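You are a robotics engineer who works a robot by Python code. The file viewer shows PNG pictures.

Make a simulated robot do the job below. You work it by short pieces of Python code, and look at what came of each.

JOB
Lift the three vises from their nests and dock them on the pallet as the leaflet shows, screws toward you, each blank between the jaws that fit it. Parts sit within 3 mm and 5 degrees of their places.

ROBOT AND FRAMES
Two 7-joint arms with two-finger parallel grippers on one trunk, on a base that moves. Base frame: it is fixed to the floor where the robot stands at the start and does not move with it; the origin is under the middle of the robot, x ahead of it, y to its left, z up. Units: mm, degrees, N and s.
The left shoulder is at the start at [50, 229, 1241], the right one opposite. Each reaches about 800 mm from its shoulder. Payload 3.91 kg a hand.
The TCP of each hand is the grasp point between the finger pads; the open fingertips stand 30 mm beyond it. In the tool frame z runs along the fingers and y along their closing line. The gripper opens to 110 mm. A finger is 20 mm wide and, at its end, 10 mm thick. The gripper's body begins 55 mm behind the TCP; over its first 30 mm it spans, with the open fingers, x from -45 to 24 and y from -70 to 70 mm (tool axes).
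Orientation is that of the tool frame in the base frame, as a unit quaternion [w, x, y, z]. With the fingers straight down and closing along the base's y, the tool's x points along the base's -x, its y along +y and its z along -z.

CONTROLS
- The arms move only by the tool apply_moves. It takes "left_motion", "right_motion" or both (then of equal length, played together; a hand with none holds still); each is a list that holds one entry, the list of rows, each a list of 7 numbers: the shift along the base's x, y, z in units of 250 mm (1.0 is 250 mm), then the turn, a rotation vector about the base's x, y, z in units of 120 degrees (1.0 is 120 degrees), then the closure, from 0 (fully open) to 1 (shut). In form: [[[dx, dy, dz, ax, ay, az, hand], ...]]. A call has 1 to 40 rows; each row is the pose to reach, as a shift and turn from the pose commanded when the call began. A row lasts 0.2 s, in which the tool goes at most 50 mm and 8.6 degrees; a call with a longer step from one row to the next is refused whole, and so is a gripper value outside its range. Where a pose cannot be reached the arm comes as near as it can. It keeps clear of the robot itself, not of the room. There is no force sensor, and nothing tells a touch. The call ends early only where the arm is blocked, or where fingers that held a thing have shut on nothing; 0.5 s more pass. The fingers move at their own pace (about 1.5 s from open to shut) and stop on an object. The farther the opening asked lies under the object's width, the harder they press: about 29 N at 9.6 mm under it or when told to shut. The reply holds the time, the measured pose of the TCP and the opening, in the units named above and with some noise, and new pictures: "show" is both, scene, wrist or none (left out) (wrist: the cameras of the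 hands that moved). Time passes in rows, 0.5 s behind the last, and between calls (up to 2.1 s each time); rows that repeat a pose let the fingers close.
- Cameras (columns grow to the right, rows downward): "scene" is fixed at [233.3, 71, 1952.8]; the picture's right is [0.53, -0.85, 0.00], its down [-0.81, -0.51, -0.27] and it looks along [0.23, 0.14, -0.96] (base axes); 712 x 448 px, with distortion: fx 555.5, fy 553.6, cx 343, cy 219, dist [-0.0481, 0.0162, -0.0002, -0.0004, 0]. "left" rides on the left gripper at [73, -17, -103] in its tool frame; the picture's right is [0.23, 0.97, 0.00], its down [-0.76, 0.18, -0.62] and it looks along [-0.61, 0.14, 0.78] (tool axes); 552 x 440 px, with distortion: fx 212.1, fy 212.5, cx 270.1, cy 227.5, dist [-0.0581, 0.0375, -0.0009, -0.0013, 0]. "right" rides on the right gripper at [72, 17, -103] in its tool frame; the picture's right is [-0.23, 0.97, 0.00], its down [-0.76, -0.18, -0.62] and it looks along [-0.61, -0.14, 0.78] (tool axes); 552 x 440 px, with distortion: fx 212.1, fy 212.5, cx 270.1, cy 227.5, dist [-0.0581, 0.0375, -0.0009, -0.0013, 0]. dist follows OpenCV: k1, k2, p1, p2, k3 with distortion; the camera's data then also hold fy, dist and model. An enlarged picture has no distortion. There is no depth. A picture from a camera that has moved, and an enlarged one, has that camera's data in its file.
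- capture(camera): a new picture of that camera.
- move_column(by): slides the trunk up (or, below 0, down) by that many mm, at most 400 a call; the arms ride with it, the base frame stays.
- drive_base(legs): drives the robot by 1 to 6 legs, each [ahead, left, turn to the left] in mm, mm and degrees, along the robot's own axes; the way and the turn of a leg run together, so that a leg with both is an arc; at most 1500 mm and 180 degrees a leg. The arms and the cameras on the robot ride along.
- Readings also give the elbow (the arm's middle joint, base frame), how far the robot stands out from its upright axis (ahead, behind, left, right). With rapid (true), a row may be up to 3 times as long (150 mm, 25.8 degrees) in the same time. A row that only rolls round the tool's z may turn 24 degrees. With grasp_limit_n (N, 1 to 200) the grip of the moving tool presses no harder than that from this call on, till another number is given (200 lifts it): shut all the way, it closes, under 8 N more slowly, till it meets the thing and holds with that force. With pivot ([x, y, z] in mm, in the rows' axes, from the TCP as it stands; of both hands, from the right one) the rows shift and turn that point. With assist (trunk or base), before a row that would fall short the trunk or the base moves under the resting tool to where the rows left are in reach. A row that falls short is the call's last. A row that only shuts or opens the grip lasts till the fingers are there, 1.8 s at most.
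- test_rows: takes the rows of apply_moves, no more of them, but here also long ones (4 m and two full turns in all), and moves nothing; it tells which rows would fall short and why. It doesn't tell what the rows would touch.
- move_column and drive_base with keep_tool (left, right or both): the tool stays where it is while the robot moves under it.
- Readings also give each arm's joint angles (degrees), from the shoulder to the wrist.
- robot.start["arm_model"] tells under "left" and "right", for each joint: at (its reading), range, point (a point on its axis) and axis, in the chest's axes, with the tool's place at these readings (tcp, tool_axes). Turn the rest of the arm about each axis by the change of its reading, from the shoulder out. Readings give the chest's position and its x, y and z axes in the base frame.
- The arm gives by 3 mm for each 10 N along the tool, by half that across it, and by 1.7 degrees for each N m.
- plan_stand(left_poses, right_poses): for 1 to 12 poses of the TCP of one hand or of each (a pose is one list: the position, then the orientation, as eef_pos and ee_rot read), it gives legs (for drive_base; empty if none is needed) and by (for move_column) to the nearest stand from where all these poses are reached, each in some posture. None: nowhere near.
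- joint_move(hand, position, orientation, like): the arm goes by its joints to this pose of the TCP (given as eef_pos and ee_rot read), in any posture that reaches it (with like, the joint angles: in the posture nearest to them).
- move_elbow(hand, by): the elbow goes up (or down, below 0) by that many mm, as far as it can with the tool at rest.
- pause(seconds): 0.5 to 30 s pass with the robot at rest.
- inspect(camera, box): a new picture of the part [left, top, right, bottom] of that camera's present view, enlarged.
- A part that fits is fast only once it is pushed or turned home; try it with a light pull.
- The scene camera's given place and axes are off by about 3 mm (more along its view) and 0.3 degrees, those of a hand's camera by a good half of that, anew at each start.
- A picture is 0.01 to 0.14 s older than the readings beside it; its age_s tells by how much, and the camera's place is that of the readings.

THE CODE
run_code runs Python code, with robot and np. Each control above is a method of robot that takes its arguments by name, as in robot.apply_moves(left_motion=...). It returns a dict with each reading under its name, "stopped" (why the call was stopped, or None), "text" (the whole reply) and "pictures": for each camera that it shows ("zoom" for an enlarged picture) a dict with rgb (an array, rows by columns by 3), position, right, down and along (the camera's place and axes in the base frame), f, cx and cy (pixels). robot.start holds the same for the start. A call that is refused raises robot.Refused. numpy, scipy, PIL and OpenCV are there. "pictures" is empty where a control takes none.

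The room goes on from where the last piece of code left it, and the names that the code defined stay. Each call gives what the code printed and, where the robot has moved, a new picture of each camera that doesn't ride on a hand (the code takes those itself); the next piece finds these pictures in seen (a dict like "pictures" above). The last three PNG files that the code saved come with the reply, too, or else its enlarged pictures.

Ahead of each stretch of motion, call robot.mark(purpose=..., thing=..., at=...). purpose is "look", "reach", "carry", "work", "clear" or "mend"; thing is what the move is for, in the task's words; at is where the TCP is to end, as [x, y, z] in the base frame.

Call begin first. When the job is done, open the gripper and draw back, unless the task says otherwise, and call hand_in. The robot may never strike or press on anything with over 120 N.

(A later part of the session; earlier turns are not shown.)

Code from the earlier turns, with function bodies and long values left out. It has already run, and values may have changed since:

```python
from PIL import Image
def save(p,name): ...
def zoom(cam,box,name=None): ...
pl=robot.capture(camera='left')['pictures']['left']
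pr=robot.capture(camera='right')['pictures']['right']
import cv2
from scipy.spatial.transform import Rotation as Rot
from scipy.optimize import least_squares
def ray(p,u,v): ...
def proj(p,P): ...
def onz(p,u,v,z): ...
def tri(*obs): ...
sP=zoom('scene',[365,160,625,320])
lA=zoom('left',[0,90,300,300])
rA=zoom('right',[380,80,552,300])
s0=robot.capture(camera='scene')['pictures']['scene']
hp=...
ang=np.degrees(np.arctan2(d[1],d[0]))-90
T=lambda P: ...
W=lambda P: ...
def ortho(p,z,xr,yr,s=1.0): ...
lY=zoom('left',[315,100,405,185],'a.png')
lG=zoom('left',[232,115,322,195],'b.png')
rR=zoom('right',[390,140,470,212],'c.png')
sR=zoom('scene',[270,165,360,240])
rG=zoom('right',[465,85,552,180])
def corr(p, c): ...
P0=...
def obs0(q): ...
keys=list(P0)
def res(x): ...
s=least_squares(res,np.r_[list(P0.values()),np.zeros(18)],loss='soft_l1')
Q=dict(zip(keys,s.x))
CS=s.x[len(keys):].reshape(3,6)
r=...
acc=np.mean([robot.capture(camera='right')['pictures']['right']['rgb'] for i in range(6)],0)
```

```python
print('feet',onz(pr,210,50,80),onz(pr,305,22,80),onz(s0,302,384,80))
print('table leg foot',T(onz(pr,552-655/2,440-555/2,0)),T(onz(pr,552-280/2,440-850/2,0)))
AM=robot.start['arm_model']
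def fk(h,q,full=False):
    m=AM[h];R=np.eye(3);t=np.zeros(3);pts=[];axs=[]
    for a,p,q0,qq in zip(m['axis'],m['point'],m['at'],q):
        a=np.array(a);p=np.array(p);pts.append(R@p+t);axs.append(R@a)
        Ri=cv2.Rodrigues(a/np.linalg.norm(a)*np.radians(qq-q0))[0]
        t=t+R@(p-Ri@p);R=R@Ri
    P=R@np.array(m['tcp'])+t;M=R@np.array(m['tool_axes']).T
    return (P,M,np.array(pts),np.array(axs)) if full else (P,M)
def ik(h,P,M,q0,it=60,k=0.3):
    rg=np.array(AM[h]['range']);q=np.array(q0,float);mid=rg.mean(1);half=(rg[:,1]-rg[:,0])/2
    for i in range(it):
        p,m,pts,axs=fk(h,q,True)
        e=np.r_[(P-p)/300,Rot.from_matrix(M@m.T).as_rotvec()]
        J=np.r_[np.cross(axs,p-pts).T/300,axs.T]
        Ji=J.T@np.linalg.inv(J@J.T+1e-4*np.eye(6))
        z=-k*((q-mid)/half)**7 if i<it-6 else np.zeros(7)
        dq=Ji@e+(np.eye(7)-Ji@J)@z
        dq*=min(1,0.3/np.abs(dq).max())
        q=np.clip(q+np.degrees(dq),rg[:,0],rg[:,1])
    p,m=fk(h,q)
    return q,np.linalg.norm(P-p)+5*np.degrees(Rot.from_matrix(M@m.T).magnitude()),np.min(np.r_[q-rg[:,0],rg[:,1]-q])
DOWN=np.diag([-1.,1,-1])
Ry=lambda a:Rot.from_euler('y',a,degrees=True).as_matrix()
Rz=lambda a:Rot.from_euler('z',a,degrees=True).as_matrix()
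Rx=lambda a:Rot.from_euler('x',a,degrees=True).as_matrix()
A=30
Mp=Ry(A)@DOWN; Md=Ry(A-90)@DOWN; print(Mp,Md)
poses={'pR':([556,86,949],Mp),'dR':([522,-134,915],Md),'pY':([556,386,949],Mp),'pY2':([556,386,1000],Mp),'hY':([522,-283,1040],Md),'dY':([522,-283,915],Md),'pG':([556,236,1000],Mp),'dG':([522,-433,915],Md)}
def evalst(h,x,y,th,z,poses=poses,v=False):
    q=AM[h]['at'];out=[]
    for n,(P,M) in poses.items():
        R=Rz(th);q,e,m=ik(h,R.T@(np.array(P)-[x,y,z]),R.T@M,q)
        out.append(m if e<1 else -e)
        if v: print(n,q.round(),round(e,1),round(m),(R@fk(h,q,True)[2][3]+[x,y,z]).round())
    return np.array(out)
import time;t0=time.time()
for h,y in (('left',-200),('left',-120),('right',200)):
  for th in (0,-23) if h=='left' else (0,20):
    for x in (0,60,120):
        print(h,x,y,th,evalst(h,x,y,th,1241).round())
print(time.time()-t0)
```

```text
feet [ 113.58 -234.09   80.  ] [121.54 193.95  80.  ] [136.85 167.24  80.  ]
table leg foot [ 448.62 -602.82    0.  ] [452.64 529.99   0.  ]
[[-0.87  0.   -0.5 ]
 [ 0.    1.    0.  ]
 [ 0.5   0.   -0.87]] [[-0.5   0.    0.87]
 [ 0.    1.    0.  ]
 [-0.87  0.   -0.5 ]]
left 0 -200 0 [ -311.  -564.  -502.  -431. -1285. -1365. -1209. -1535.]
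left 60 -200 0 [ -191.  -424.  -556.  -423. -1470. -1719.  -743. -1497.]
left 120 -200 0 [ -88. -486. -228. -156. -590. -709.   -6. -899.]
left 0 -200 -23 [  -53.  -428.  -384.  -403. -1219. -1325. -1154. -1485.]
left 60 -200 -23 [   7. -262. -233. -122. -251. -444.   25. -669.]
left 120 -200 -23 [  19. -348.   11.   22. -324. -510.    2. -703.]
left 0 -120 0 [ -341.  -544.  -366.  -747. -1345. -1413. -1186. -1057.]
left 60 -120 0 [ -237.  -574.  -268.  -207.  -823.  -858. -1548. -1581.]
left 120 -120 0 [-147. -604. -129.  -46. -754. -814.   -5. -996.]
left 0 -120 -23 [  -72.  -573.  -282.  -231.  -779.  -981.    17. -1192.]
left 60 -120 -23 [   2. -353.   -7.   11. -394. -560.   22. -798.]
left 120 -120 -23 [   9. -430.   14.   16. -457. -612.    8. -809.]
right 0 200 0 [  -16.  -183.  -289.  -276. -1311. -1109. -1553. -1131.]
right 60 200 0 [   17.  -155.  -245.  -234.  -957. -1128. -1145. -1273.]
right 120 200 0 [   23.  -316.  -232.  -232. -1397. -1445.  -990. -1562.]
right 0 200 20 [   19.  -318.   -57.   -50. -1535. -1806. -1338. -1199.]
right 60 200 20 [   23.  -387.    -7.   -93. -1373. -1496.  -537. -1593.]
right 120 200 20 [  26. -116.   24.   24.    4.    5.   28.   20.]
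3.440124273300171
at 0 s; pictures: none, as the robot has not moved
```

```python
def ik(h,P,M,q0,wl=0.02):
    rg=np.array(AM[h]['range']);mid=rg.mean(1);half=(rg[:,1]-rg[:,0])/2
    def f(q):
        p,m=fk(h,q);d=np.minimum(q-rg[:,0],rg[:,1]-q)
        return np.r_[(p-P)/300,cv2.Rodrigues(m@M.T)[0].ravel(),wl*np.exp(-d/20)]
    def jac(q):
        p,m,pts,axs=fk(h,q,True);d=np.minimum(q-rg[:,0],rg[:,1]-q)
        return np.r_[np.cross(axs,p-pts).T/300*np.pi/180,axs.T*np.pi/180,np.diag(wl*np.exp(-d/20)/20*np.sign(q-mid))]
    s=least_squares(f,np.clip(q0,rg[:,0]+1,rg[:,1]-1),jac,bounds=(rg[:,0],rg[:,1]),max_nfev=50)
    q=s.x;return q,np.linalg.norm(s.fun[:6])*300,np.min(np.r_[q-rg[:,0],rg[:,1]-q])
seeds=[[2,117,8,110,119,-89,22],[106,15,-74,114,-67,100,-76],[20,40,-20,100,0,0,0],[20,60,-30,100,-60,60,0],[20,60,-30,100,100,-60,-90]]
def evalst(h,x,y,th,z,poses=poses,v=False):
    out=[]
    for n,(P,M) in poses.items():
        R=Rz(th);ss=[ik(h,R.T@(np.array(P)-[x,y,z]),R.T@M,np.array(q,float)) for q in seeds]
        q,e,m=max(ss,key=lambda s:s[2] if s[1]<2 else -s[1])
        out.append(m if e<2 else -e)
        if v: print(n,q.round(),round(e,1),round(m),(R@fk(h,q,True)[2][3]+[x,y,z]).round())
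    return np.array(out)
t0=time.time()
for h,x,y,th in (('left',120,-200,0),('left',60,-200,-23),('left',120,-200,-23),('right',120,200,0),('right',120,200,20)):
        print(h,x,y,th,evalst(h,x,y,th,1241,v=True).round())
print(time.time()-t0)
```

```text
pR [  90.   42. -115.   78.  112.  -92.   31.] 0.0 23 [ 412.  224. 1233.]
dR [  4.  19. -54. 120. -36. -73.  59.] 0.0 24 [203. 115. 944.]
pY [  78.   43. -111.   15.  101. -101.  -29.] 1.9 13 [ 405.  225. 1185.]
pY2 [  89.   48. -119.   26.  104. -104.  -25.] 0.4 11 [ 391.  247. 1226.]
hY [ 22. -10. -64. 111. -38. -98.  51.] 0.2 13 [292. -44. 965.]
dY [ 20.  -1. -72.  98. -38. -86.  70.] 0.1 22 [281.   2. 952.]
pG [  99.   53. -121.   68.  110. -100.   10.] 0.1 15 [ 368.  267. 1262.]
dG [ 39. -23. -90.  67. -21. -88.  90.] 18.9 0 [ 345. -111. 1025.]
left 120 -200 0 [ 23.  24.  13.  11.  13.  22.  15. -19.]
pR [  87.   73. -110.   83.  108.  -93.   30.] 0.0 22 [ 407.  219. 1229.]
dR [ -15.   19.  -23.  127.  143.   68. -124.] 0.1 17 [177.  99. 950.]
pY [  65.   67.  -93.   12.   96. -100.  -35.] 4.3 10 [ 419.  198. 1181.]
pY2 [-66. 111.   1.  34. 138. -92. -31.] 10.8 0 [ 410.  215. 1268.]
hY [ 14.  -3. -39. 121. -45. -96.  43.] 0.1 19 [265. -69. 944.]
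dY [  9.   8. -46. 107. -43. -84.  66.] 0.0 31 [263.  -7. 938.]
pG [-41. 111.  -1.  70. 125. -88.   1.] 0.1 25 [ 389.  223. 1313.]
dG [ 40.  -6. -72.  75. -24. -94.  89.] 0.1 17 [ 362. -132. 1009.]
left 60 -200 -23 [ 22.  17.  -4. -11.  19.  31.  25.  17.]
pR [  79.   83. -102.   99.  104.  -92.   37.] 0.0 23 [ 426.  251. 1226.]
dR [ -22.   22.  -31.  133.  134.   72. -117.] 0.2 11 [211. 124. 964.]
pY [ 59.  88. -90.  48. 101. -95. -20.] 0.1 20 [ 399.  266. 1226.]
pY2 [-24. 104. -26.  53. 122. -90. -23.] 0.1 25 [ 413.  254. 1292.]
hY [ 112.   -1. -130.  126. -125.   98.  -25.] 0.1 17 [ 516. -141. 1348.]
dY [  0.   4. -49. 112. -53. -86.  65.] 0.0 27 [271.  -6. 931.]
pG [-10. 110. -29.  87. 121. -84.   6.] 0.0 31 [ 402.  250. 1332.]
dG [ 28. -10. -67.  80. -38. -97.  83.] 0.1 13 [ 364. -134.  978.]
left 120 -200 -23 [23. 11. 20. 25. 17. 27. 31. 13.]
pR [  88.   21. -111.   74.  -62.   88. -132.] 0.0 27 [ 465. -124. 1223.]
dR [-18.  70. -25. 125. -21. -41.  88.] 0.1 19 [ 152. -318. 1129.]
pY [ 75. -23. -90.  32. 103. -94.  56.] 43.9 0 [ 439.  111. 1171.]
pY2 [ 81. -23. -90.  33. 108. -98.  58.] 38.5 0 [ 444.  111. 1199.]
hY [  95.  112. -115.  121. -140.   17. -138.] 0.2 23 [  73. -324. 1224.]
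dY [-27.  32.  29. 108.  59. -36. -23.] 0.1 36 [  68. -202. 1004.]
pG [  90.   -2. -106.   57.  124.  -93.   56.] 0.1 21 [ 479.   -1. 1233.]
dG [ 16.  92. -68.  77.  59.  26.  35.] 0.0 55 [ 180. -339. 1234.]
right 120 200 0 [ 27.  19. -44. -38.  23.  36.  21.  55.]
pR [  85.   54. -107.   97.  -69.   84. -122.] 0.0 31 [ 511. -158. 1220.]
dR [-44.   1.  39. 131.  38. -35. -13.] 0.1 13 [  61.  -86. 1007.]
pY [  81.    1. -100.   48.  118.  -88.   65.] 0.1 24 [ 527.  122. 1187.]
pY2 [  87.    2. -101.   53.  123.  -90.   68.] 0.1 25 [ 534.  114. 1220.]
hY [-27.  14.  79. 123.  67. -73. -29.] 0.1 21 [ 155. -129.  974.]
dY [  3. 107. -91. 110. 112.  59.  -4.] 0.0 34 [ 345. -284. 1310.]
pG [  93.   31. -108.   86.  -57.   83. -112.] 0.0 32 [ 554.  -36. 1248.]
dG [ -6. 100. -93.  76.  98.  64.  29.] 0.0 47 [ 353. -288. 1273.]
right 120 200 20 [31. 13. 24. 25. 21. 34. 32. 47.]
5.2039525508880615
at 0 s; pictures: none, as the robot has not moved
```

```python
print('left wall',T(onz(pl,500,151,0)),T(onz(pl,435,160,0)),T(onz(pl,551,85,0)))
def q2M(q): return Rot.from_quat([q[1],q[2],q[3],q[0]]).as_matrix()
def M2q(M): x,y,z,w=Rot.from_matrix(M).as_quat(); return [w,x,y,z]
Pr0=np.array(robot.start['right_eef_pos']);Mr0=q2M(robot.start['right_ee_rot'])
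def vise_path(yn,yd):
    return [([556,yn,1030],Mp),([556,yn,949],Mp),([556,yn,1010],Mp),([540,yn-(yn-yd)*.3,1080],Ry(-15)@Mp),([522,yd,1020],Md),([522,yd,915],Md),([470,yd,960],Md),([480,yd+40,1050],Ry(25)@Md)]
def test_stand(x,y,th,z,path,h='right'):
    R=Rz(th);rows=[]
    for P,M in path:
        Pb=R.T@(np.array(P)-[x,y,z-1241]);Mb=R.T@M
        rows.append(list(np.r_[(Pb-Pr0)/250,Rot.from_matrix(Mb@Mr0.T).as_rotvec(degrees=True)/120,0]))
    return robot.test_rows(right_motion=[rows])
path=vise_path(86,-134)+vise_path(386,-283)+vise_path(236,-433)[:-2]
for st in [(120,200,20,1241),(150,200,20,1241),(120,250,10,1241),(150,260,0,1241)]:
    try:
        r=test_stand(*st,path[:16]);print(st,r['text'])
    except robot.Refused as e: print(e)
print(r.keys())
```

```text
left wall [1082.99 1581.83    0.  ] [1070.74 1212.23    0.  ] [ 776.87 1622.31    0.  ]
(120, 200, 20, 1241) right hand would fall short: row 5, 6, 7, 8, 9, 13 (row 5: joint 4 at its end (1 is at the shoulder); short by 85.0 mm and 40.0 degrees; another posture of the arm reaches the last pose; with assist the robot looks for a place from which the rows are in reach)
(150, 200, 20, 1241) right hand would fall short: row 5, 6, 7, 8, 9, 13, 14, 15, 16 (row 5: joint 4 at its end (1 is at the shoulder); short by 110.0 mm and 50.0 degrees; another posture of the arm reaches the last pose; with assist the robot looks for a place from which the rows are in reach)
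(120, 250, 10, 1241) right hand would fall short: row 6, 7, 8, 9, 10, 11, 12, 13 (row 6: joint 3, 5 at its end (1 is at the shoulder); short by 46.0 mm and 0.0 degrees; another posture of the arm reaches the last pose; with assist the robot looks for a place from which the rows are in reach)
(150, 260, 0, 1241) right hand would fall short: row 6, 7, 8, 9, 10, 11, 14 (row 6: joint 3, 5 at its end (1 is at the shoulder); short by 83.0 mm and 0.0 degrees; another posture of the arm reaches the last pose; with assist the robot looks for a place from which the rows are in reach)
dict_keys(['stopped', 'text', 'right hand would fall short', 'pictures'])
at 0 s; pictures: scene
```

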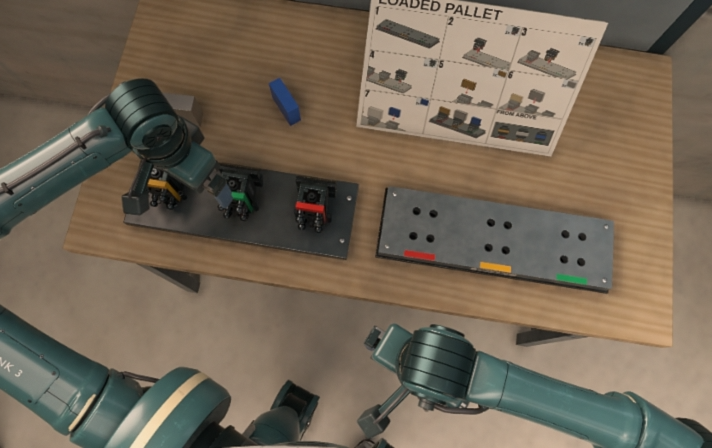

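```python
import re,itertools
def short(r):
    m=re.search(r'short: row ([\d, ]+)\((.*?)\)?;',r['text'])
    return ([int(x) for x in m.group(1).replace(',',' ').split()],m.group(2)[:40]) if m else ([],r['text'])
def vp(yn,yd,mode):
    mid={0:([540,(yn+yd)/2,1070],Ry(-45)@Mp),1:([540,yn-(yn-yd)*.3,1080],Ry(-75)@Mp),2:([540,yn-(yn-yd)*.8,1060],Ry(-15)@Mp)}[mode]
    return [([556,yn,1030],Mp),([556,yn,949],Mp),([556,yn,1000],Mp),mid,([522,yd,970],Md),([522,yd,915],Md)]
t0=time.time()
for x,y,th,z in itertools.product((40,110),(200,300),(-15,5,25),(1241,)):
    out=[]
    for yn,yd in((86,-134),(386,-283),(236,-433)):
        out.append([short(test_stand(x,y,th,z,vp(yn,yd,m)))[0] for m in (0,1)])
    print(x,y,th,z,out,round(time.time()-t0))
    if time.time()-t0>100: break
```

```text
40 200 -15 1241 [[[1, 2, 3], [1, 2, 3]], [[1, 2, 3, 4], [1, 2, 3, 4]], [[1, 2, 3, 4, 5, 6], [1, 2, 3, 4]]] 2
40 200 5 1241 [[[5], [5]], [[1, 2, 3, 4, 6], [1, 2, 3, 4]], [[5, 6], []]] 6
40 200 25 1241 [[[6], [5, 6]], [[], [5]], [[5, 6], [5]]] 10
40 300 -15 1241 [[[1, 2, 3], [1, 2, 3]], [[1, 2, 3, 4], [1, 2, 3, 4]], [[1, 2, 3, 4, 5, 6], [1, 2, 3, 4, 5, 6]]] 13
40 300 5 1241 [[[5, 6], [5, 6]], [[1, 2, 3], [1, 2, 3]], [[5, 6], [5, 6]]] 16
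40 300 25 1241 [[[], []], [[], [5]], [[5, 6], [6]]] 19
110 200 -15 1241 [[[5], [5, 6]], [[1, 2, 3, 4], [1, 2, 3, 4]], [[1, 2, 3, 5, 6], [1, 2, 3]]] 22
110 200 5 1241 [[[5, 6], [5, 6]], [[1, 2, 3, 6], [1, 2, 3, 5, 6]], [[], [5]]] 25
110 200 25 1241 [[[5, 6], [4, 5, 6]], [[5, 6], [5, 6]], [[], [4, 5, 6]]] 28
110 300 -15 1241 [[[], []], [[1, 2, 3, 4], [1, 2, 3, 4]], [[5, 6], [5, 6]]] 31
110 300 5 1241 [[[6], [6]], [[], [5]], [[5, 6], []]] 34
110 300 25 1241 [[[5, 6], [4, 5, 6]], [[], [4, 5, 6]], [[5, 6], [4, 5]]] 38
at 0 s; pictures: scene
```

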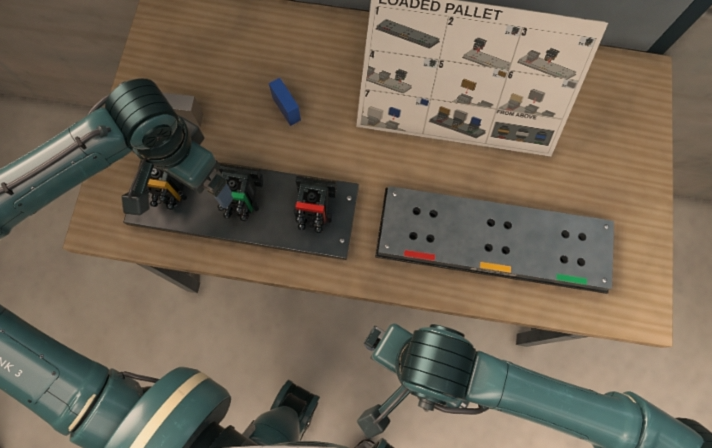

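```python
Pl0=np.array(robot.start['left_eef_pos']);Ml0=q2M(robot.start['left_ee_rot'])
S=np.diag([1.,-1,1])
def test_left(x,y,th,z,path,mirror=False):
    R=Rz(th);rows=[]
    for P,M in path:
        Pb=R.T@(np.array(P)-[x,y,z-1241]);Mb=R.T@M
        if mirror: Pb=S@Pb;Mb=S@Mb@S
        rows.append(list(np.r_[(Pb-Pl0)/250,Rot.from_matrix(Mb@Ml0.T).as_rotvec(degrees=True)/120,0]))
    return robot.test_rows(left_motion=[rows])
t0=time.time()
for mir,sts in ((False,itertools.product((50,120),(-150,-250),(-35,-23,-10),(1241,))),(True,itertools.product((60,130),(200,300),(0,12,25),(1241,)))):
  for x,y,th,z in sts:
    out=[]
    for yn,yd in((86,-134),(386,-283),(236,-433)):
        out.append(short(test_left(x,y,th,z,vp(yn,yd,0),mir))[0])
    print(mir,x,y,th,z,out,round(time.time()-t0))
```

```text
False 50 -150 -35 1241 [[5, 6], [], []] 1
False 50 -150 -23 1241 [[5, 6], [], [5, 6]] 2
False 50 -150 -10 1241 [[2, 3, 5, 6], [1, 2, 3, 5, 6], [2, 3, 5, 6]] 3
False 50 -250 -35 1241 [[5, 6], [1, 2, 3, 5, 6], []] 4
False 50 -250 -23 1241 [[], [1, 2, 3, 5, 6], [5, 6]] 6
False 50 -250 -10 1241 [[2, 3, 5, 6], [1, 2, 3, 4, 5, 6], [1, 2, 3, 5, 6]] 7
False 120 -150 -35 1241 [[4, 5, 6], [4, 5, 6], [5, 6]] 8
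False 120 -150 -23 1241 [[5, 6], [5, 6], [5, 6]] 10
False 120 -150 -10 1241 [[5, 6], [2, 5, 6], [5, 6]] 12
False 120 -250 -35 1241 [[4, 5, 6], [5, 6], [4, 5, 6]] 13
False 120 -250 -23 1241 [[5, 6], [5, 6], [5, 6]] 14
False 120 -250 -10 1241 [[5, 6], [1, 2, 3, 5, 6], [5, 6]] 16
True 60 200 0 1241 [[1, 2, 3, 4, 6], [1, 2, 3, 4], [1, 2, 3, 4]] 17
True 60 200 12 1241 [[1, 2, 3], [1, 2, 3, 4], [1, 2, 3, 4]] 18
True 60 200 25 1241 [[], [1, 2, 3, 4], [1, 2, 3]] 19
True 60 300 0 1241 [[1, 2, 3, 4], [1, 2, 3, 4], [1, 2, 3, 4]] 20
True 60 300 12 1241 [[2, 3], [1, 2, 3, 4], [1, 2, 3, 4]] 21
True 60 300 25 1241 [[], [1, 2, 3, 4], [2]] 22
True 130 200 0 1241 [[1, 2, 3, 4, 6], [1, 2, 3, 4], [1, 2, 3, 4]] 24
True 130 200 12 1241 [[2, 3, 5, 6], [1, 2, 3, 4, 5], [1, 2, 3, 4]] 25
True 130 200 25 1241 [[4, 5, 6], [1, 2, 3, 4, 5, 6], [1, 2, 3]] 26
True 130 300 0 1241 [[1, 2, 3], [1, 2, 3, 4], [1, 2, 3, 4]] 27
True 130 300 12 1241 [[], [1, 2, 3, 4], [1, 2, 3]] 28
True 130 300 25 1241 [[], [1, 2, 3, 4, 5], []] 29
at 0 s; pictures: scene
```

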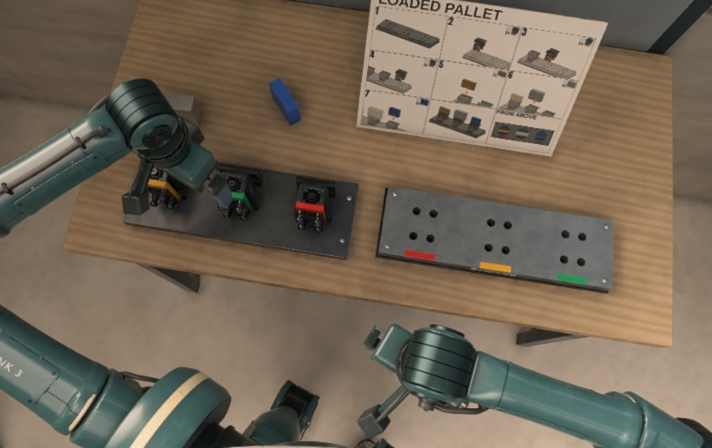

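```python
t0=time.time()
for z,x,y,th in itertools.product((1070,1140),(40,100),(220,300),(10,25,40)):
    out=[]
    for yn,yd in((86,-134),(386,-283),(236,-433)):
        a,b=short(test_stand(x,y,th,z,vp(yn,yd,0)));out.append((a,b[7:24]) if a else 'ok')
    print(x,y,th,z,out,round(time.time()-t0))
```

```text
40 220 10 1070 ['ok', ([1, 2, 3], 'joint 6 at its en'), ([5, 6], 'joint 7 at its en')] 1
40 220 25 1070 ['ok', ([5], 'joint 7 at its en'), ([4, 5, 6], 'joint 1, 6 at its')] 3
40 220 40 1070 [([1, 3, 4, 5, 6], 'joint 3, 6 at its'), ([4, 5, 6], 'joint 1, 6 at its'), ([4, 5, 6], 'joint 1, 3, 6 at ')] 5
40 300 10 1070 ['ok', ([1, 5, 6], 'joint 6 at its en'), ([5, 6], 'joint 7 at its en')] 6
40 300 25 1070 [([4, 5, 6], 'joint 1, 6 at its'), ([5, 6], 'joint 7 at its en'), ([4, 5, 6], 'joint 1, 6 at its')] 8
40 300 40 1070 [([1, 2, 3, 4, 5, 6], 'joint 1, 3, 6 at '), ([4, 5, 6], 'joint 1, 6 at its'), ([4, 5, 6], 'joint 3, 6 at its')] 10
100 220 10 1070 [([5, 6], 'joint 4 at its en'), ([1, 5], 'joint 6 at its en'), ([5, 6], 'joint 7 at its en')] 12
100 220 25 1070 [([4, 5, 6], 'joint 1, 6 at its'), ([5, 6], 'joint 2, 7 at its'), ([4, 5, 6], 'joint 1, 6 at its')] 13
100 220 40 1070 [([1, 2, 3, 4, 5, 6], 'joint 1, 3, 6 at '), ([4, 5, 6], 'joint 1, 6 at its'), ([4, 5, 6], 'joint 6 at its en')] 15
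100 300 10 1070 ['ok', ([5, 6], 'joint 7 at its en'), ([5, 6], 'joint 7 at its en')] 16
100 300 25 1070 [([4, 5, 6], 'joint 3, 6 at its'), ([4, 5, 6], 'joint 1, 6 at its'), ([4, 5, 6], 'joint 1, 6 at its')] 18
100 300 40 1070 [([1, 2, 3, 4, 5, 6], 'joint 6 at its en'), ([4, 5, 6], 'joint 1, 6 at its'), ([4, 5, 6], 'joint 6 at its en')] 19
40 220 10 1140 [([6], 'joint 3, 5 at its'), ([1, 2, 3], 'joint 2, 6 at its'), ([5, 6], 'joint 7 at its en')] 21
40 220 25 1140 ['ok', 'ok', ([5, 6], 'joint 7 at its en')] 22
40 220 40 1140 [([5, 6], 'joint 2 at its en'), ([5, 6], 'joint 2 at its en'), ([5, 6], 'joint 2, 7 at its')] 24
40 300 10 1140 ['ok', ([5, 6], 'joint 7 at its en'), ([5, 6], 'joint 7 at its en')] 26
40 300 25 1140 ['ok', ([5, 6], 'joint 7 at its en'), ([5, 6], 'joint 7 at its en')] 27
40 300 40 1140 [([5, 6], 'joint 2 at its en'), ([5, 6], 'joint 2, 7 at its'), ([5, 6], 'joint 7 at its en')] 30
100 220 10 1140 [([5], 'joint 4 at its en'), 'ok', ([5, 6], 'joint 7 at its en')] 31
100 220 25 1140 [([5, 6], 'joint 4 at its en'), ([5, 6], 'joint 2 at its en'), ([5, 6], 'joint 7 at its en')] 33
100 220 40 1140 [([5, 6], 'joint 4 at its en'), ([5, 6], 'joint 4 at its en'), ([5, 6], 'joint 2, 7 at its')] 35
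100 300 10 1140 ['ok', ([5, 6], 'joint 7 at its en'), ([5, 6], 'joint 7 at its en')] 37
100 300 25 1140 [([5, 6], 'joint 2 at its en'), ([5, 6], 'joint 2, 7 at its'), ([5, 6], 'joint 7 at its en')] 38
100 300 40 1140 [([5, 6], 'joint 2, 6 at its'), ([5, 6], 'joint 2, 6 at its'), ([5, 6], 'joint 2, 7 at its')] 40
at 0 s; pictures: scene
```

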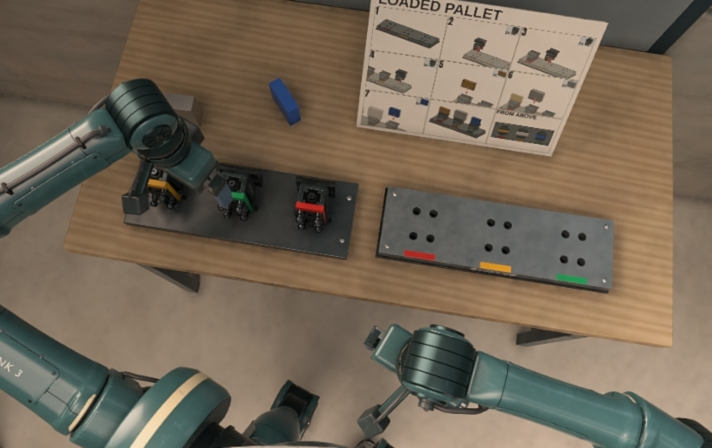

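```python
def dense(path,ds=25,da=5):
    out=[(np.array(path[0][0],float),path[0][1],0)]
    for i,((P,M),(P2,M2)) in enumerate(zip(path[:-1],path[1:])):
        P=np.array(P,float);P2=np.array(P2,float);rv=Rot.from_matrix(M2@M.T).as_rotvec()
        n=int(max(1,np.ceil(np.linalg.norm(P2-P)/ds),np.ceil(np.degrees(np.linalg.norm(rv))/da)))
        for k in range(1,n+1): out.append((P+(P2-P)*k/n,Rot.from_rotvec(rv*k/n).as_matrix()@M,i+1 if k==n else -1))
    return out
def track(h,st,dp,q0,v=False):
    x,y,th,z=st;R=Rz(th);rg=np.array(AM[h]['range']);mid=rg.mean(1)
    q,e,m=ik(h,R.T@(dp[0][0]-[x,y,z]),R.T@dp[0][1],np.array(q0,float))
    if e>2: return -e-100,0,0
    mm=m;mj=0;ez=9999
    for P,M,i in dp:
        P=R.T@(P-[x,y,z]);M=R.T@M;qp=q.copy()
        for it in range(3):
            p,m,pts,axs=fk(h,q,True)
            e=np.r_[(P-p)/300,cv2.Rodrigues(M@m.T)[0].ravel()]
            J=np.r_[np.cross(axs,p-pts).T/300,axs.T];Ji=J.T@np.linalg.inv(J@J.T+1e-4*np.eye(6))
            d=np.minimum(q-rg[:,0],rg[:,1]-q)
            zz=-np.sign(q-mid)*np.minimum(np.exp(-d/20),1)*0.25*(it==0)
            q=q+np.degrees(Ji@e+zz-Ji@(J@zz))
        if np.linalg.norm(e)>0.02: return -50,0,0
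        m=np.min(np.r_[q-rg[:,0],rg[:,1]-q]);mm=min(mm,m);mj=max(mj,np.abs(q-qp).max())
        el=R@pts[3]+[x,y,z];ez=min(ez,el[2])
        if v and i>=0: print(i,q.round(),round(m),el.round())
        if mm<-10 and not v: break
    return mm,mj,ez
def fullpath(F=np.eye(3)):
    p=[]
    for yn,yd in((86,-134),(386,-283),(236,-433)):
        p+=vp(yn,yd,0)+[([470,yd,960],Md),([480,yd+40,1040],Ry(20)@Md)]
    return [(P,M@F) for P,M in p]
DP={0:dense(fullpath(),35,7),1:dense(fullpath(Rz(180)),35,7)}
RES=[]
rng=np.random.default_rng(0)
def search(tmax):
    t0=time.time()
    while time.time()-t0<tmax:
        h=rng.choice(['right','left']);F=int(rng.integers(2));br=int(rng.integers(2))
        th=rng.uniform(-5,35) if h=='right' else rng.uniform(-45,0)
        sh=np.array([rng.uniform(120,290),rng.uniform(-40,160),0]);b=sh-Rz(th)@[50,-229 if h=='right' else 229,0]
        st=(round(b[0]),round(b[1]),round(th),round(rng.uniform(1080,1283)))
        sg=1 if h=='right' else -0.3
        q0=[90,30,-100,80]+([-65,90,-110*sg+180*F*np.sign(sg)] if br==0 else [115,-90,70*sg-180*F*np.sign(sg)])
        RES.append((track(h,st,DP[F],q0),h,F,br,st,q0))
search(80)
print(len(RES))
for key in itertools.product(['right','left'],(0,1),(0,1)):
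    for r in sorted([r for r in RES if r[1:4]==key],key=lambda r:-r[0][0])[:4]: print(key,np.array(r[0]).round(),r[4])
```

```text
1419
('right', 0, 0) [ -10.   21. 1063.] (48, 168, 19, 1121)
('right', 0, 0) [ -10.   18. 1028.] (190, 258, -4, 1089)
('right', 0, 0) [ -10.   24. 1048.] (41, 354, 16, 1126)
('right', 0, 0) [ -10.   10. 1031.] (130, 157, 28, 1095)
('right', 0, 1) [  -1.   17. 1042.] (100, 276, 8, 1131)
('right', 0, 1) [  -2.   20. 1076.] (117, 328, 5, 1151)
('right', 0, 1) [  -3.   16. 1070.] (137, 340, 7, 1170)
('right', 0, 1) [  -3.   20. 1047.] (105, 332, -2, 1085)
('right', 1, 0) [  -0.   29. 1073.] (110, 359, -3, 1149)
('right', 1, 0) [  -1.   15. 1043.] (132, 289, 3, 1120)
('right', 1, 0) [  -2.   31. 1055.] (79, 344, 4, 1111)
('right', 1, 0) [  -3.   22. 1012.] (59, 293, 10, 1088)
('right', 1, 1) [ -10.   14. 1144.] (70, 225, 31, 1263)
('right', 1, 1) [ -10.   20. 1154.] (158, 275, 14, 1274)
('right', 1, 1) [ -10.   17. 1163.] (171, 328, 16, 1231)
('right', 1, 1) [-10.  13. 995.] (72, 168, 27, 1097)
('left', 0, 0) [  -6.   19. 1123.] (13, -25, -41, 1216)
('left', 0, 0) [  -7.   15. 1135.] (34, -37, -42, 1216)
('left', 0, 0) [  -8.   15. 1125.] (12, -31, -43, 1202)
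('left', 0, 0) [  -9.   14. 1128.] (34, -50, -41, 1210)
('left', 0, 1) [  -2.   18. 1112.] (-12, -82, -31, 1244)
('left', 0, 1) [  -3.   18. 1084.] (-46, -33, -42, 1201)
('left', 0, 1) [  -3.   17. 1115.] (57, -148, -19, 1202)
('left', 0, 1) [  -4.   16. 1104.] (44, -65, -32, 1221)
('left', 1, 0) [ -10.   26. 1220.] (-49, -148, -37, 1091)
('left', 1, 0) [ -10.   22. 1283.] (37, -134, -43, 1153)
('left', 1, 0) [ -10.   20. 1245.] (-50, -71, -43, 1124)
('left', 1, 0) [ -10.    6. 1242.] (58, -157, -16, 1109)
('left', 1, 1) [-159.    0.    0.] (45, -255, -8, 1094)
('left', 1, 1) [-168.    0.    0.] (60, -247, -9, 1273)
('left', 1, 1) [-170.    0.    0.] (-55, -147, -39, 1231)
('left', 1, 1) [-173.    0.    0.] (29, -218, -13, 1145)
at 0 s; pictures: none, as the robot has not moved
```

```python
print(track('right',(117,328,5,1151),DP[0],[90,30,-100,80,115,-90,70],True))
print(track('right',(100,250,18,1260),DP[0],[90,30,-100,80,115,-90,70],True))
print(track('left',(40,-148,-25,1241),DP[0],[90,30,-100,80,115,-90,-20],True))
print(track('left',(40,-148,-25,1241),DP[0],AM['left']['at'],True))
```

```text
0 [ 117.   46. -122.   88.  128. -103.   40.] 12 [ 412.  -89. 1243.]
1 [ 106.   47. -120.   88.  121.  -95.   39.] 20 [ 424.  -90. 1202.]
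2 [ 110.   48. -116.   89.  123. -102.   42.] 13 [ 416.  -95. 1216.]
3 [ 124.   84. -105.  119.   92.  -93.   39.] 22 [ 258. -197. 1174.]
4 [ 108.  125. -118.  128.   53.  -28.   24.] 16 [  60. -173. 1091.]
5 [ 113.  124. -132.  123.   39.  -21.   31.] 15 [  67. -172. 1076.]
6 [  92.  132. -113.  132.   50.  -17.   28.] 12 [  17. -155. 1136.]
7 [ 73. 122. -71. 136.  82. -49.  27.] 8 [  70. -179. 1201.]
8 [  91.    4.  -83.   62.  116. -109.   69.] 6 [ 496.  130. 1161.]
9 [  86.    4.  -91.   62.  114. -101.   64.] 14 [ 496.  129. 1130.]
10 [  92.    4.  -90.   62.  119. -104.   66.] 11 [ 496.  128. 1160.]
11 [112.  74. -94. 123.  93. -93.  54.] 21 [ 309. -179. 1189.]
12 [ 110.  122. -114.   98.  108.  -30.  -34.] 25 [  76. -180. 1093.]
13 [ 116.  121. -126.   94.  114.  -24.  -45.] 21 [  83. -179. 1076.]
14 [ 107.  130. -111.  102.  114.  -31.  -43.] 17 [  34. -159. 1090.]
15 [ 79. 123. -79. 109. 103. -50. -11.] 24 [  64. -179. 1183.]
16 [  88.   29.  -78.   83.  114. -114.   67.] 1 [ 478.   -4. 1143.]
17 [  85.   30.  -89.   83.  112. -103.   61.] 12 [ 475.   -8. 1126.]
18 [  91.   30.  -89.   83.  117. -106.   62.] 9 [ 476.   -9. 1157.]
19 [109.  91. -89. 111.  90. -95.  24.] 20 [ 227. -204. 1156.]
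20 [ 128.  105. -127.   50.  139.  -50.  -72.] 20 [ 168. -202. 1101.]
21 [ 143.  105. -149.   44.  149.  -48.  -82.] -2 [ 183. -199. 1083.]
22 [ 120.  113. -118.   56.  137.  -52.  -73.] 27 [ 126. -194. 1091.]
23 [ 92. 109. -84.  68. 111. -65. -40.] 38 [ 129. -201. 1151.]
(np.float64(-2.464513308756409), np.float64(19.537057599398395), np.float64(1076.3882447339404))
0 [  98.   58. -112.   96.  117.  -92.   52.] 23 [ 467. -137. 1277.]
1 [  87.   55. -112.   90.  112.  -84.   48.] 31 [ 477. -123. 1241.]
2 [  91.   58. -109.   94.  113.  -91.   51.] 24 [ 469. -135. 1257.]
3 [  99.   97. -100.  133.   76.  -81.   54.] 11 [ 296. -253. 1253.]
4 [ 105.  134. -141.  129.  -13.  -23.   78.] 6 [ 104. -233. 1193.]
5 [ 116.  137. -153.  120.  -23.  -20.   81.] -6 [ 105. -220. 1149.]
6 [ 100.  144. -143.  131.  -25.  -18.   83.] 3 [  53. -209. 1201.]
7 [ 52. 128. -91. 147.  23. -33.  81.] -3 [ 166. -239. 1367.]
8 [  75.    8.  -75.   58.   99. -104.   70.] 11 [ 511.  120. 1185.]
9 [ 71.   5. -82.  51.  98. -96.  63.] 19 [ 501.  130. 1160.]
10 [ 75.   8. -82.  56. 102. -99.  67.] 16 [ 511.  121. 1185.]
11 [ 88.  83. -89. 135.  75. -84.  71.] 9 [ 370. -224. 1258.]
12 [  95.  132. -129.  104.   20.    5.   54.] 15 [ 110. -242. 1232.]
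13 [ 108.  132. -141.   96.   18.    7.   50.] 6 [ 117. -236. 1185.]
14 [  93.  139. -130.  106.   19.   10.   51.] 8 [  72. -225. 1235.]
15 [ 41. 135. -93. 122.  34.   1.  68.] 12 [ 164. -216. 1414.]
(-50, 0, 0)
0 [ 104.   71. -117.   86.  114. -101.   38.] 14 [ 408.  251. 1261.]
1 [  92.   68. -116.   82.  112.  -90.   34.] 25 [ 421.  237. 1236.]
2 [  96.   71. -112.   85.  112.  -98.   37.] 17 [ 411.  248. 1246.]
3 [ 102.   74. -101.  125.   79.  -85.   76.] 19 [ 397.  262. 1259.]
4 [  76.   43. -115.  128.    7. -103.  121.] 12 [ 474.  121. 1174.]
5 [  68.   41. -116.  121.    0.  -99.  124.] 16 [ 465.  115. 1139.]
6 [  66.   40. -111.  133.    1. -113.  121.] 2 [ 464.  110. 1131.]
7 [  76.   58.  -91.  144.   38. -102.  107.] 0 [ 448.  192. 1198.]
8 [  72.   81.  -78.   41.   84. -113.  -17.] 2 [ 369.  286. 1224.]
9 [  61.   75.  -83.   32.   93. -101.  -20.] 14 [ 387.  267. 1196.]
10 [  69.   80.  -82.   39.   89. -108.  -17.] 7 [ 374.  282. 1217.]
11 [ 71.  89. -69. 127.  78. -86.  63.] 17 [ 335.  309. 1240.]
12 [  65.   18.  -96.  104.    8. -107.  109.] 8 [ 461.   -5. 1112.]
13 [  60.   17.  -99.   97.    3. -101.  112.] 14 [ 448.   -7. 1087.]
14 [  60.   15.  -97.  108.    4. -114.  111.] 1 [ 446.  -19. 1087.]
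15 [  65.   25.  -77.  121.   31. -117.  102.] -2 [ 469.   29. 1123.]
16 [  64.   84.  -69.   74.   97. -113.   16.] 2 [ 357.  294. 1224.]
17 [  58.   80.  -75.   69.   98. -101.   13.] 14 [ 369.  284. 1206.]
18 [  63.   83.  -73.   73.   97. -108.   15.] 7 [ 361.  292. 1219.]
19 [ 77.  59. -72. 120.  72. -98.  83.] 17 [ 448.  195. 1206.]
20 [  75.  -10. -105.   66.   24.  -94.  112.] 13 [ 413. -152. 1156.]
21 [  68.  -13. -107.   58.   19.  -89.  114.] 10 [ 393. -157. 1123.]
22 [  70.  -13. -103.   70.   19. -101.  114.] 10 [ 398. -158. 1134.]
23 [  77.    0.  -86.   87.   38. -106.  104.] 9 [ 448. -106. 1171.]
(np.float64(-1.6690522582459266), np.float64(18.924351382436235), np.float64(1086.8001648136292))
0 [-49. 123.  18.  86. 133. -85.  28.] 17 [ 420.  212. 1341.]
1 [-64. 125.  22.  82. 133. -75.  24.] 2 [ 444.  192. 1304.]
2 [-54. 123.  19.  85. 133. -82.  26.] 12 [ 429.  206. 1328.]
3 [-28. 127.  16. 125.  93. -55.  79.] 19 [ 382.  214. 1402.]
4 [-79. 155.  36. 128.  25. -95. 149.] -13 [ 490.   28. 1281.]
5 [-89. 156.  36. 121.  18. -95. 150.] -23 [ 492.   22. 1229.]
6 [ -89.  155.   42.  133.   22. -108.  149.] -23 [ 492.   23. 1231.]
7 [-63. 133.  46. 144.  47. -84. 128.] 0 [ 458.  150. 1331.]
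8 [ -58.  105.   21.   41.  115. -101.  -19.] 8 [ 382.  274. 1271.]
9 [-85. 111.  22.  32. 136. -90. -25.] -19 [ 413.  246. 1233.]
10 [-65. 108.  15.  39. 126. -95. -22.] 1 [ 397.  262. 1266.]
(-50, 0, 0)
at 0 s; pictures: none, as the robot has not moved
```

```python
def seq(A,F):
    Mp=Ry(A)@DOWN@F; Md=Ry(A-90)@DOWN@F;p=[]
    for yn,yd in((86,-134),(386,-283),(236,-433)):
        p+=[([556,yn,1025],Mp),([556,yn,946],Mp),([556,yn,990],Mp),([540,(yn+yd)/2,1060],Ry(-45)@Mp),([524,yd,960],Md),([524,yd,914],Md),([475,yd,945],Md),([500,yd+40,1030],Ry(20)@Md)]
    return p[:-1]
t0=time.time()
for st in [(110,330,3,1150),(110,300,10,1150),(90,300,10,1130),(110,300,5,1120),(100,330,10,1170),(130,320,0,1130)]:
    x,y,th,z=st
    pre=[(Rz(th)@(Pr0+[100,-100,0])+[x,y,z-1241],Rz(th+s_*90)@DOWN) for s_ in (-1,1)]
    for k in (0,1):
        try: print(st,k,short(test_stand(*st,[pre[k]]+seq(28,Rz(180))[:-1])))
        except robot.Refused as e: print(e)
```

```text
(110, 330, 3, 1150) 0 ([2, 3, 4, 5, 6, 7, 8, 9, 10, 11, 12, 13, 14, 15, 16, 17, 18, 19, 20, 21, 22, 23], 'row 2: joint 6, 7 at its end (1 is at th')
(110, 330, 3, 1150) 1 ([1, 2, 3, 4, 5, 6, 7, 8, 9, 10, 11, 12, 13, 14, 15, 16, 17, 18, 19, 20, 21, 22, 23], 'row 1: joint 6, 7 at its end (1 is at th')
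(110, 300, 10, 1150) 0 ([2, 3, 4, 5, 6, 7, 8, 9, 10, 11, 12, 13, 14, 15, 16, 17, 18, 19, 20, 21, 22, 23], 'row 2: joint 6, 7 at its end (1 is at th')
(110, 300, 10, 1150) 1 ([1, 2, 3, 4, 5, 6, 7, 8, 9, 10, 11, 12, 13, 14, 15, 16, 17, 18, 19, 20, 21, 22, 23], 'row 1: joint 6, 7 at its end (1 is at th')
(90, 300, 10, 1130) 0 ([2, 3, 4, 5, 6, 7, 8, 9, 10, 11, 12, 13, 14, 15, 16, 17, 18, 19, 20, 21, 22, 23], 'row 2: joint 6, 7 at its end (1 is at th')
(90, 300, 10, 1130) 1 ([1, 2, 3, 4, 5, 6, 7, 8, 9, 10, 11, 12, 13, 14, 15, 16, 17, 18, 19, 20, 21, 22, 23], 'row 1: joint 6, 7 at its end (1 is at th')
(110, 300, 5, 1120) 0 ([2, 3, 4, 5, 6, 7, 8, 9, 10, 11, 12, 13, 14, 15, 16, 17, 18, 19, 20, 21, 22, 23], 'row 2: joint 6, 7 at its end (1 is at th')
(110, 300, 5, 1120) 1 ([1, 2, 3, 4, 5, 6, 7, 8, 9, 10, 11, 12, 13, 14, 15, 16, 17, 18, 19, 20, 21, 22, 23], 'row 1: joint 6, 7 at its end (1 is at th')
(100, 330, 10, 1170) 0 ([2, 3, 4, 5, 6, 7, 8, 9, 10, 11, 12, 13, 14, 15, 16, 17, 18, 19, 20, 21, 22, 23], 'row 2: joint 6, 7 at its end (1 is at th')
(100, 330, 10, 1170) 1 ([1, 2, 3, 4, 5, 6, 7, 8, 9, 10, 11, 12, 13, 14, 15, 16, 17, 18, 19, 20, 21, 22, 23], 'row 1: joint 6, 7 at its end (1 is at th')
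row 21 goes too far
row 21 goes too far
at 0 s; pictures: scene
```

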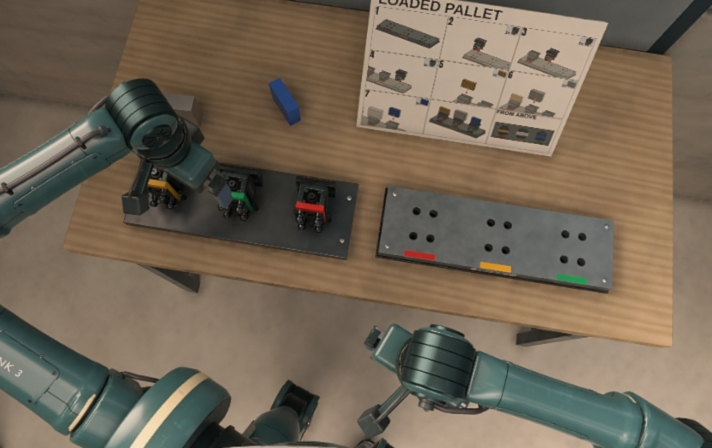

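```python
def unwrap(rv,prev):
    n=np.linalg.norm(rv)
    if n<1e-6: return rv
    alt=rv/n*(n-360)
    return alt if np.linalg.norm(alt-prev)<np.linalg.norm(rv-prev) else rv
def test_stand(x,y,th,z,path):
    R=Rz(th);rows=[];prev=np.zeros(3)
    for P,M in path:
        Pb=R.T@(np.array(P)-[x,y,z-1241]);Mb=R.T@M
        prev=unwrap(Rot.from_matrix(Mb@Mr0.T).as_rotvec(degrees=True),prev)
        rows.append(list(np.r_[(Pb-Pr0)/250,prev/120,0]))
    return robot.test_rows(right_motion=[rows])
for st in [(110,330,3,1150),(110,300,10,1150),(90,300,10,1130),(110,300,5,1120),(100,330,10,1170),(110,280,15,1200),(80,280,18,1241)]:
    x,y,th,z=st
    pre=(Rz(th)@(Pr0+[100,-100,0])+[x,y,z-1241],Rz(th-90)@DOWN)
    try: print(st,short(test_stand(*st,[pre]+seq(28,Rz(180))[:-1])))
    except robot.Refused as e: print(e)
```

```text
(110, 330, 3, 1150) ([], 'every row is in reach')
(110, 300, 10, 1150) ([], 'every row is in reach')
(90, 300, 10, 1130) ([], 'every row is in reach')
(110, 300, 5, 1120) ([], 'every row is in reach')
(100, 330, 10, 1170) ([], 'every row is in reach')
(110, 280, 15, 1200) ([10], 'row 10: joint 4 at its end (1 is at the ')
(80, 280, 18, 1241) ([8, 18, 19, 20, 21], 'row 8: joint 2, 5 at its end (1 is at th')
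at 0 s; pictures: scene
```

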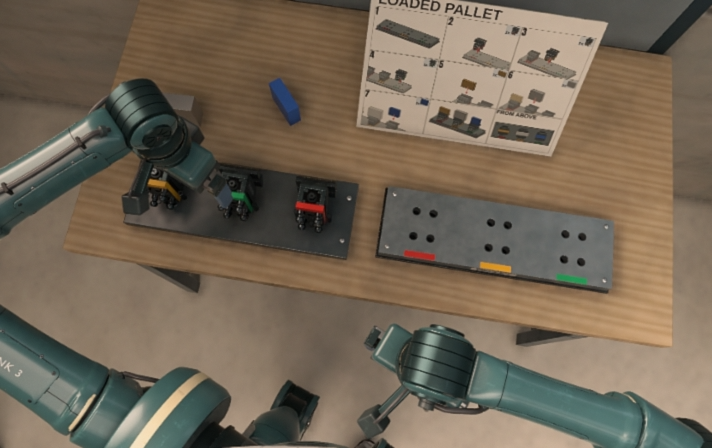

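```python
sBl0=zoom('scene',[230,65,345,138])
tgt=W([105,305,0]);hd=ang+8
d=tgt[:2]-[3.7,0.7];dth=hd+0.1
v=Rz(-dth/2+0.1)[:2,:2]@d/np.sinc(np.radians(dth)/2/np.pi);print(tgt,hd,v)
robot.mark(purpose='reach',thing='red vise',at=W([555,86,947]).round().tolist())
r=robot.drive_base(legs=[[float(v[0]),float(v[1]),float(dth)]]);print(r['text'])
s1=r['pictures']['scene'];print({k:v for k,v in s1.items() if k!='rgb'})
r=robot.move_column(by=-95);print(r['text'])
```

```text
[-22.33 321.79   0.  ] 30.965618186734872 [ 61.1  320.35]
clock: 3.3
left_eef_pos: [60.8, 855.3, 1206.1]
left_ee_rot: [0.002, -0.269, 0.963, -0.001]
left_width: 109.8
left_joint angles: [2.5, 117.5, 8.2, 110.8, 119.4, -89.6, 22.1]
left_elbow: [-231.2, 790.6, 1387.7]
right_eef_pos: [219.9, 476.8, 1206.6]
right_ee_rot: [0.0, -0.268, 0.963, 0.0]
right_width: 110.1
right_joint angles: [106.6, 14.8, -74.5, 114.2, -66.9, 100.6, -76.2]
right_elbow: [413.7, 256.6, 1332.0]
trunk travel left (down, up): [-461.0, 42.0]
robot x, y, heading: [-27.4, 330.3, 31.1]
stands out: [406.0, 295.0, 574.0, 348.0]
chest position: [-27.1, 328.0, 1242.2]
chest axes: [[0.8562, 0.5166, -0.0004], [-0.5166, 0.8562, -0.0006], [0.0001, 0.0007, 1.0]]
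{'position': array([ 233.3,   71. , 1952.8]), 'right': array([ 0.53, -0.85,  0.  ]), 'down': array([-0.81, -0.51, -0.27]), 'along': array([ 0.23,  0.14, -0.96]), 'f': 555.5, 'cx': 343.0, 'cy': 219.0, 'fy': 553.6, 'dist': array([-0.05,  0.02, -0.  , -0.  ,  0.  ]), 'model': 'radial', 'age_s': 0.08}
clock: 5.0
left_eef_pos: [61.3, 854.8, 1112.4]
left_ee_rot: [0.001, -0.269, 0.963, 0.0]
left_width: 109.8
left_joint angles: [2.6, 117.6, 8.3, 110.7, 119.6, -89.7, 22.1]
left_elbow: [-230.9, 790.6, 1292.2]
right_eef_pos: [218.6, 475.3, 1111.7]
right_ee_rot: [0.0, -0.268, 0.963, 0.0]
right_width: 110.1
right_joint angles: [106.8, 14.8, -74.5, 114.2, -66.8, 100.6, -76.2]
right_elbow: [412.1, 253.9, 1239.9]
trunk travel left (down, up): [-366.0, 137.0]
robot x, y, heading: [-27.3, 330.0, 31.1]
stands out: [405.0, 295.0, 573.0, 349.0]
chest position: [-26.4, 325.4, 1145.2]
chest axes: [[0.8565, 0.5161, 0.0001], [-0.5161, 0.8565, 0.0], [-0.0001, -0.0001, 1.0]]
at 5 s; pictures: scene, 305_zoom.png
```

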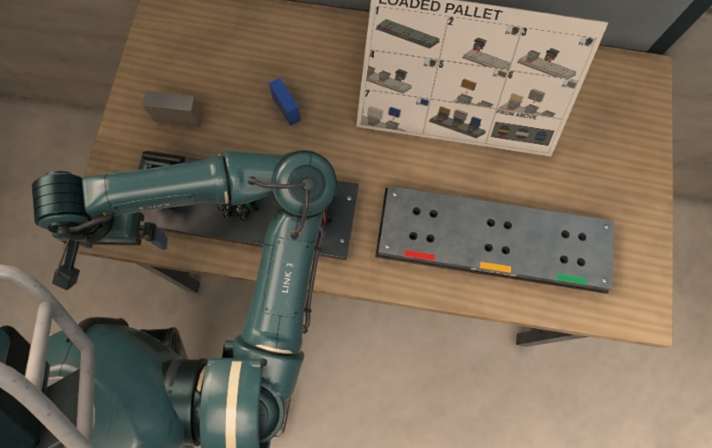

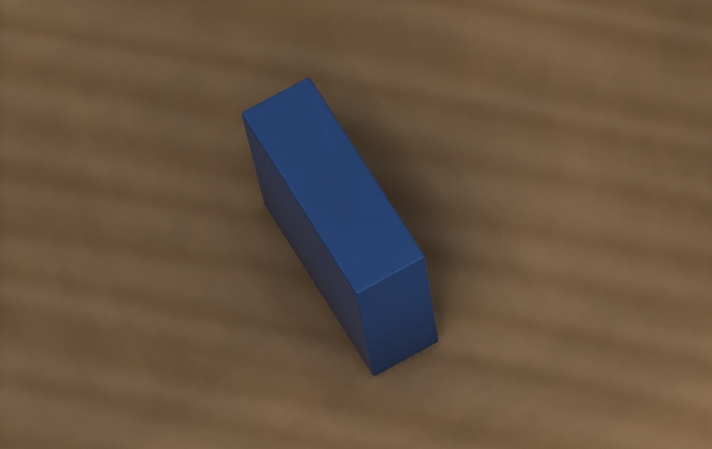

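```python
last=r
def cap(cam,name=None,rot=0,sc=2):
    p=robot.capture(camera=cam)['pictures'][cam]
    if name:
        im=Image.fromarray(np.asarray(p['rgb']).astype(np.uint8));im.resize((im.width*sc,im.height*sc),Image.LANCZOS).rotate(rot).save(name)
    return p
pl1=cap('left','a.png',180);pr1=cap('right','b.png',180)
sGr0=zoom('scene',[115,70,230,143],'c.png')
```

```text
at 5 s; pictures: a.png, b.png, c.png
```

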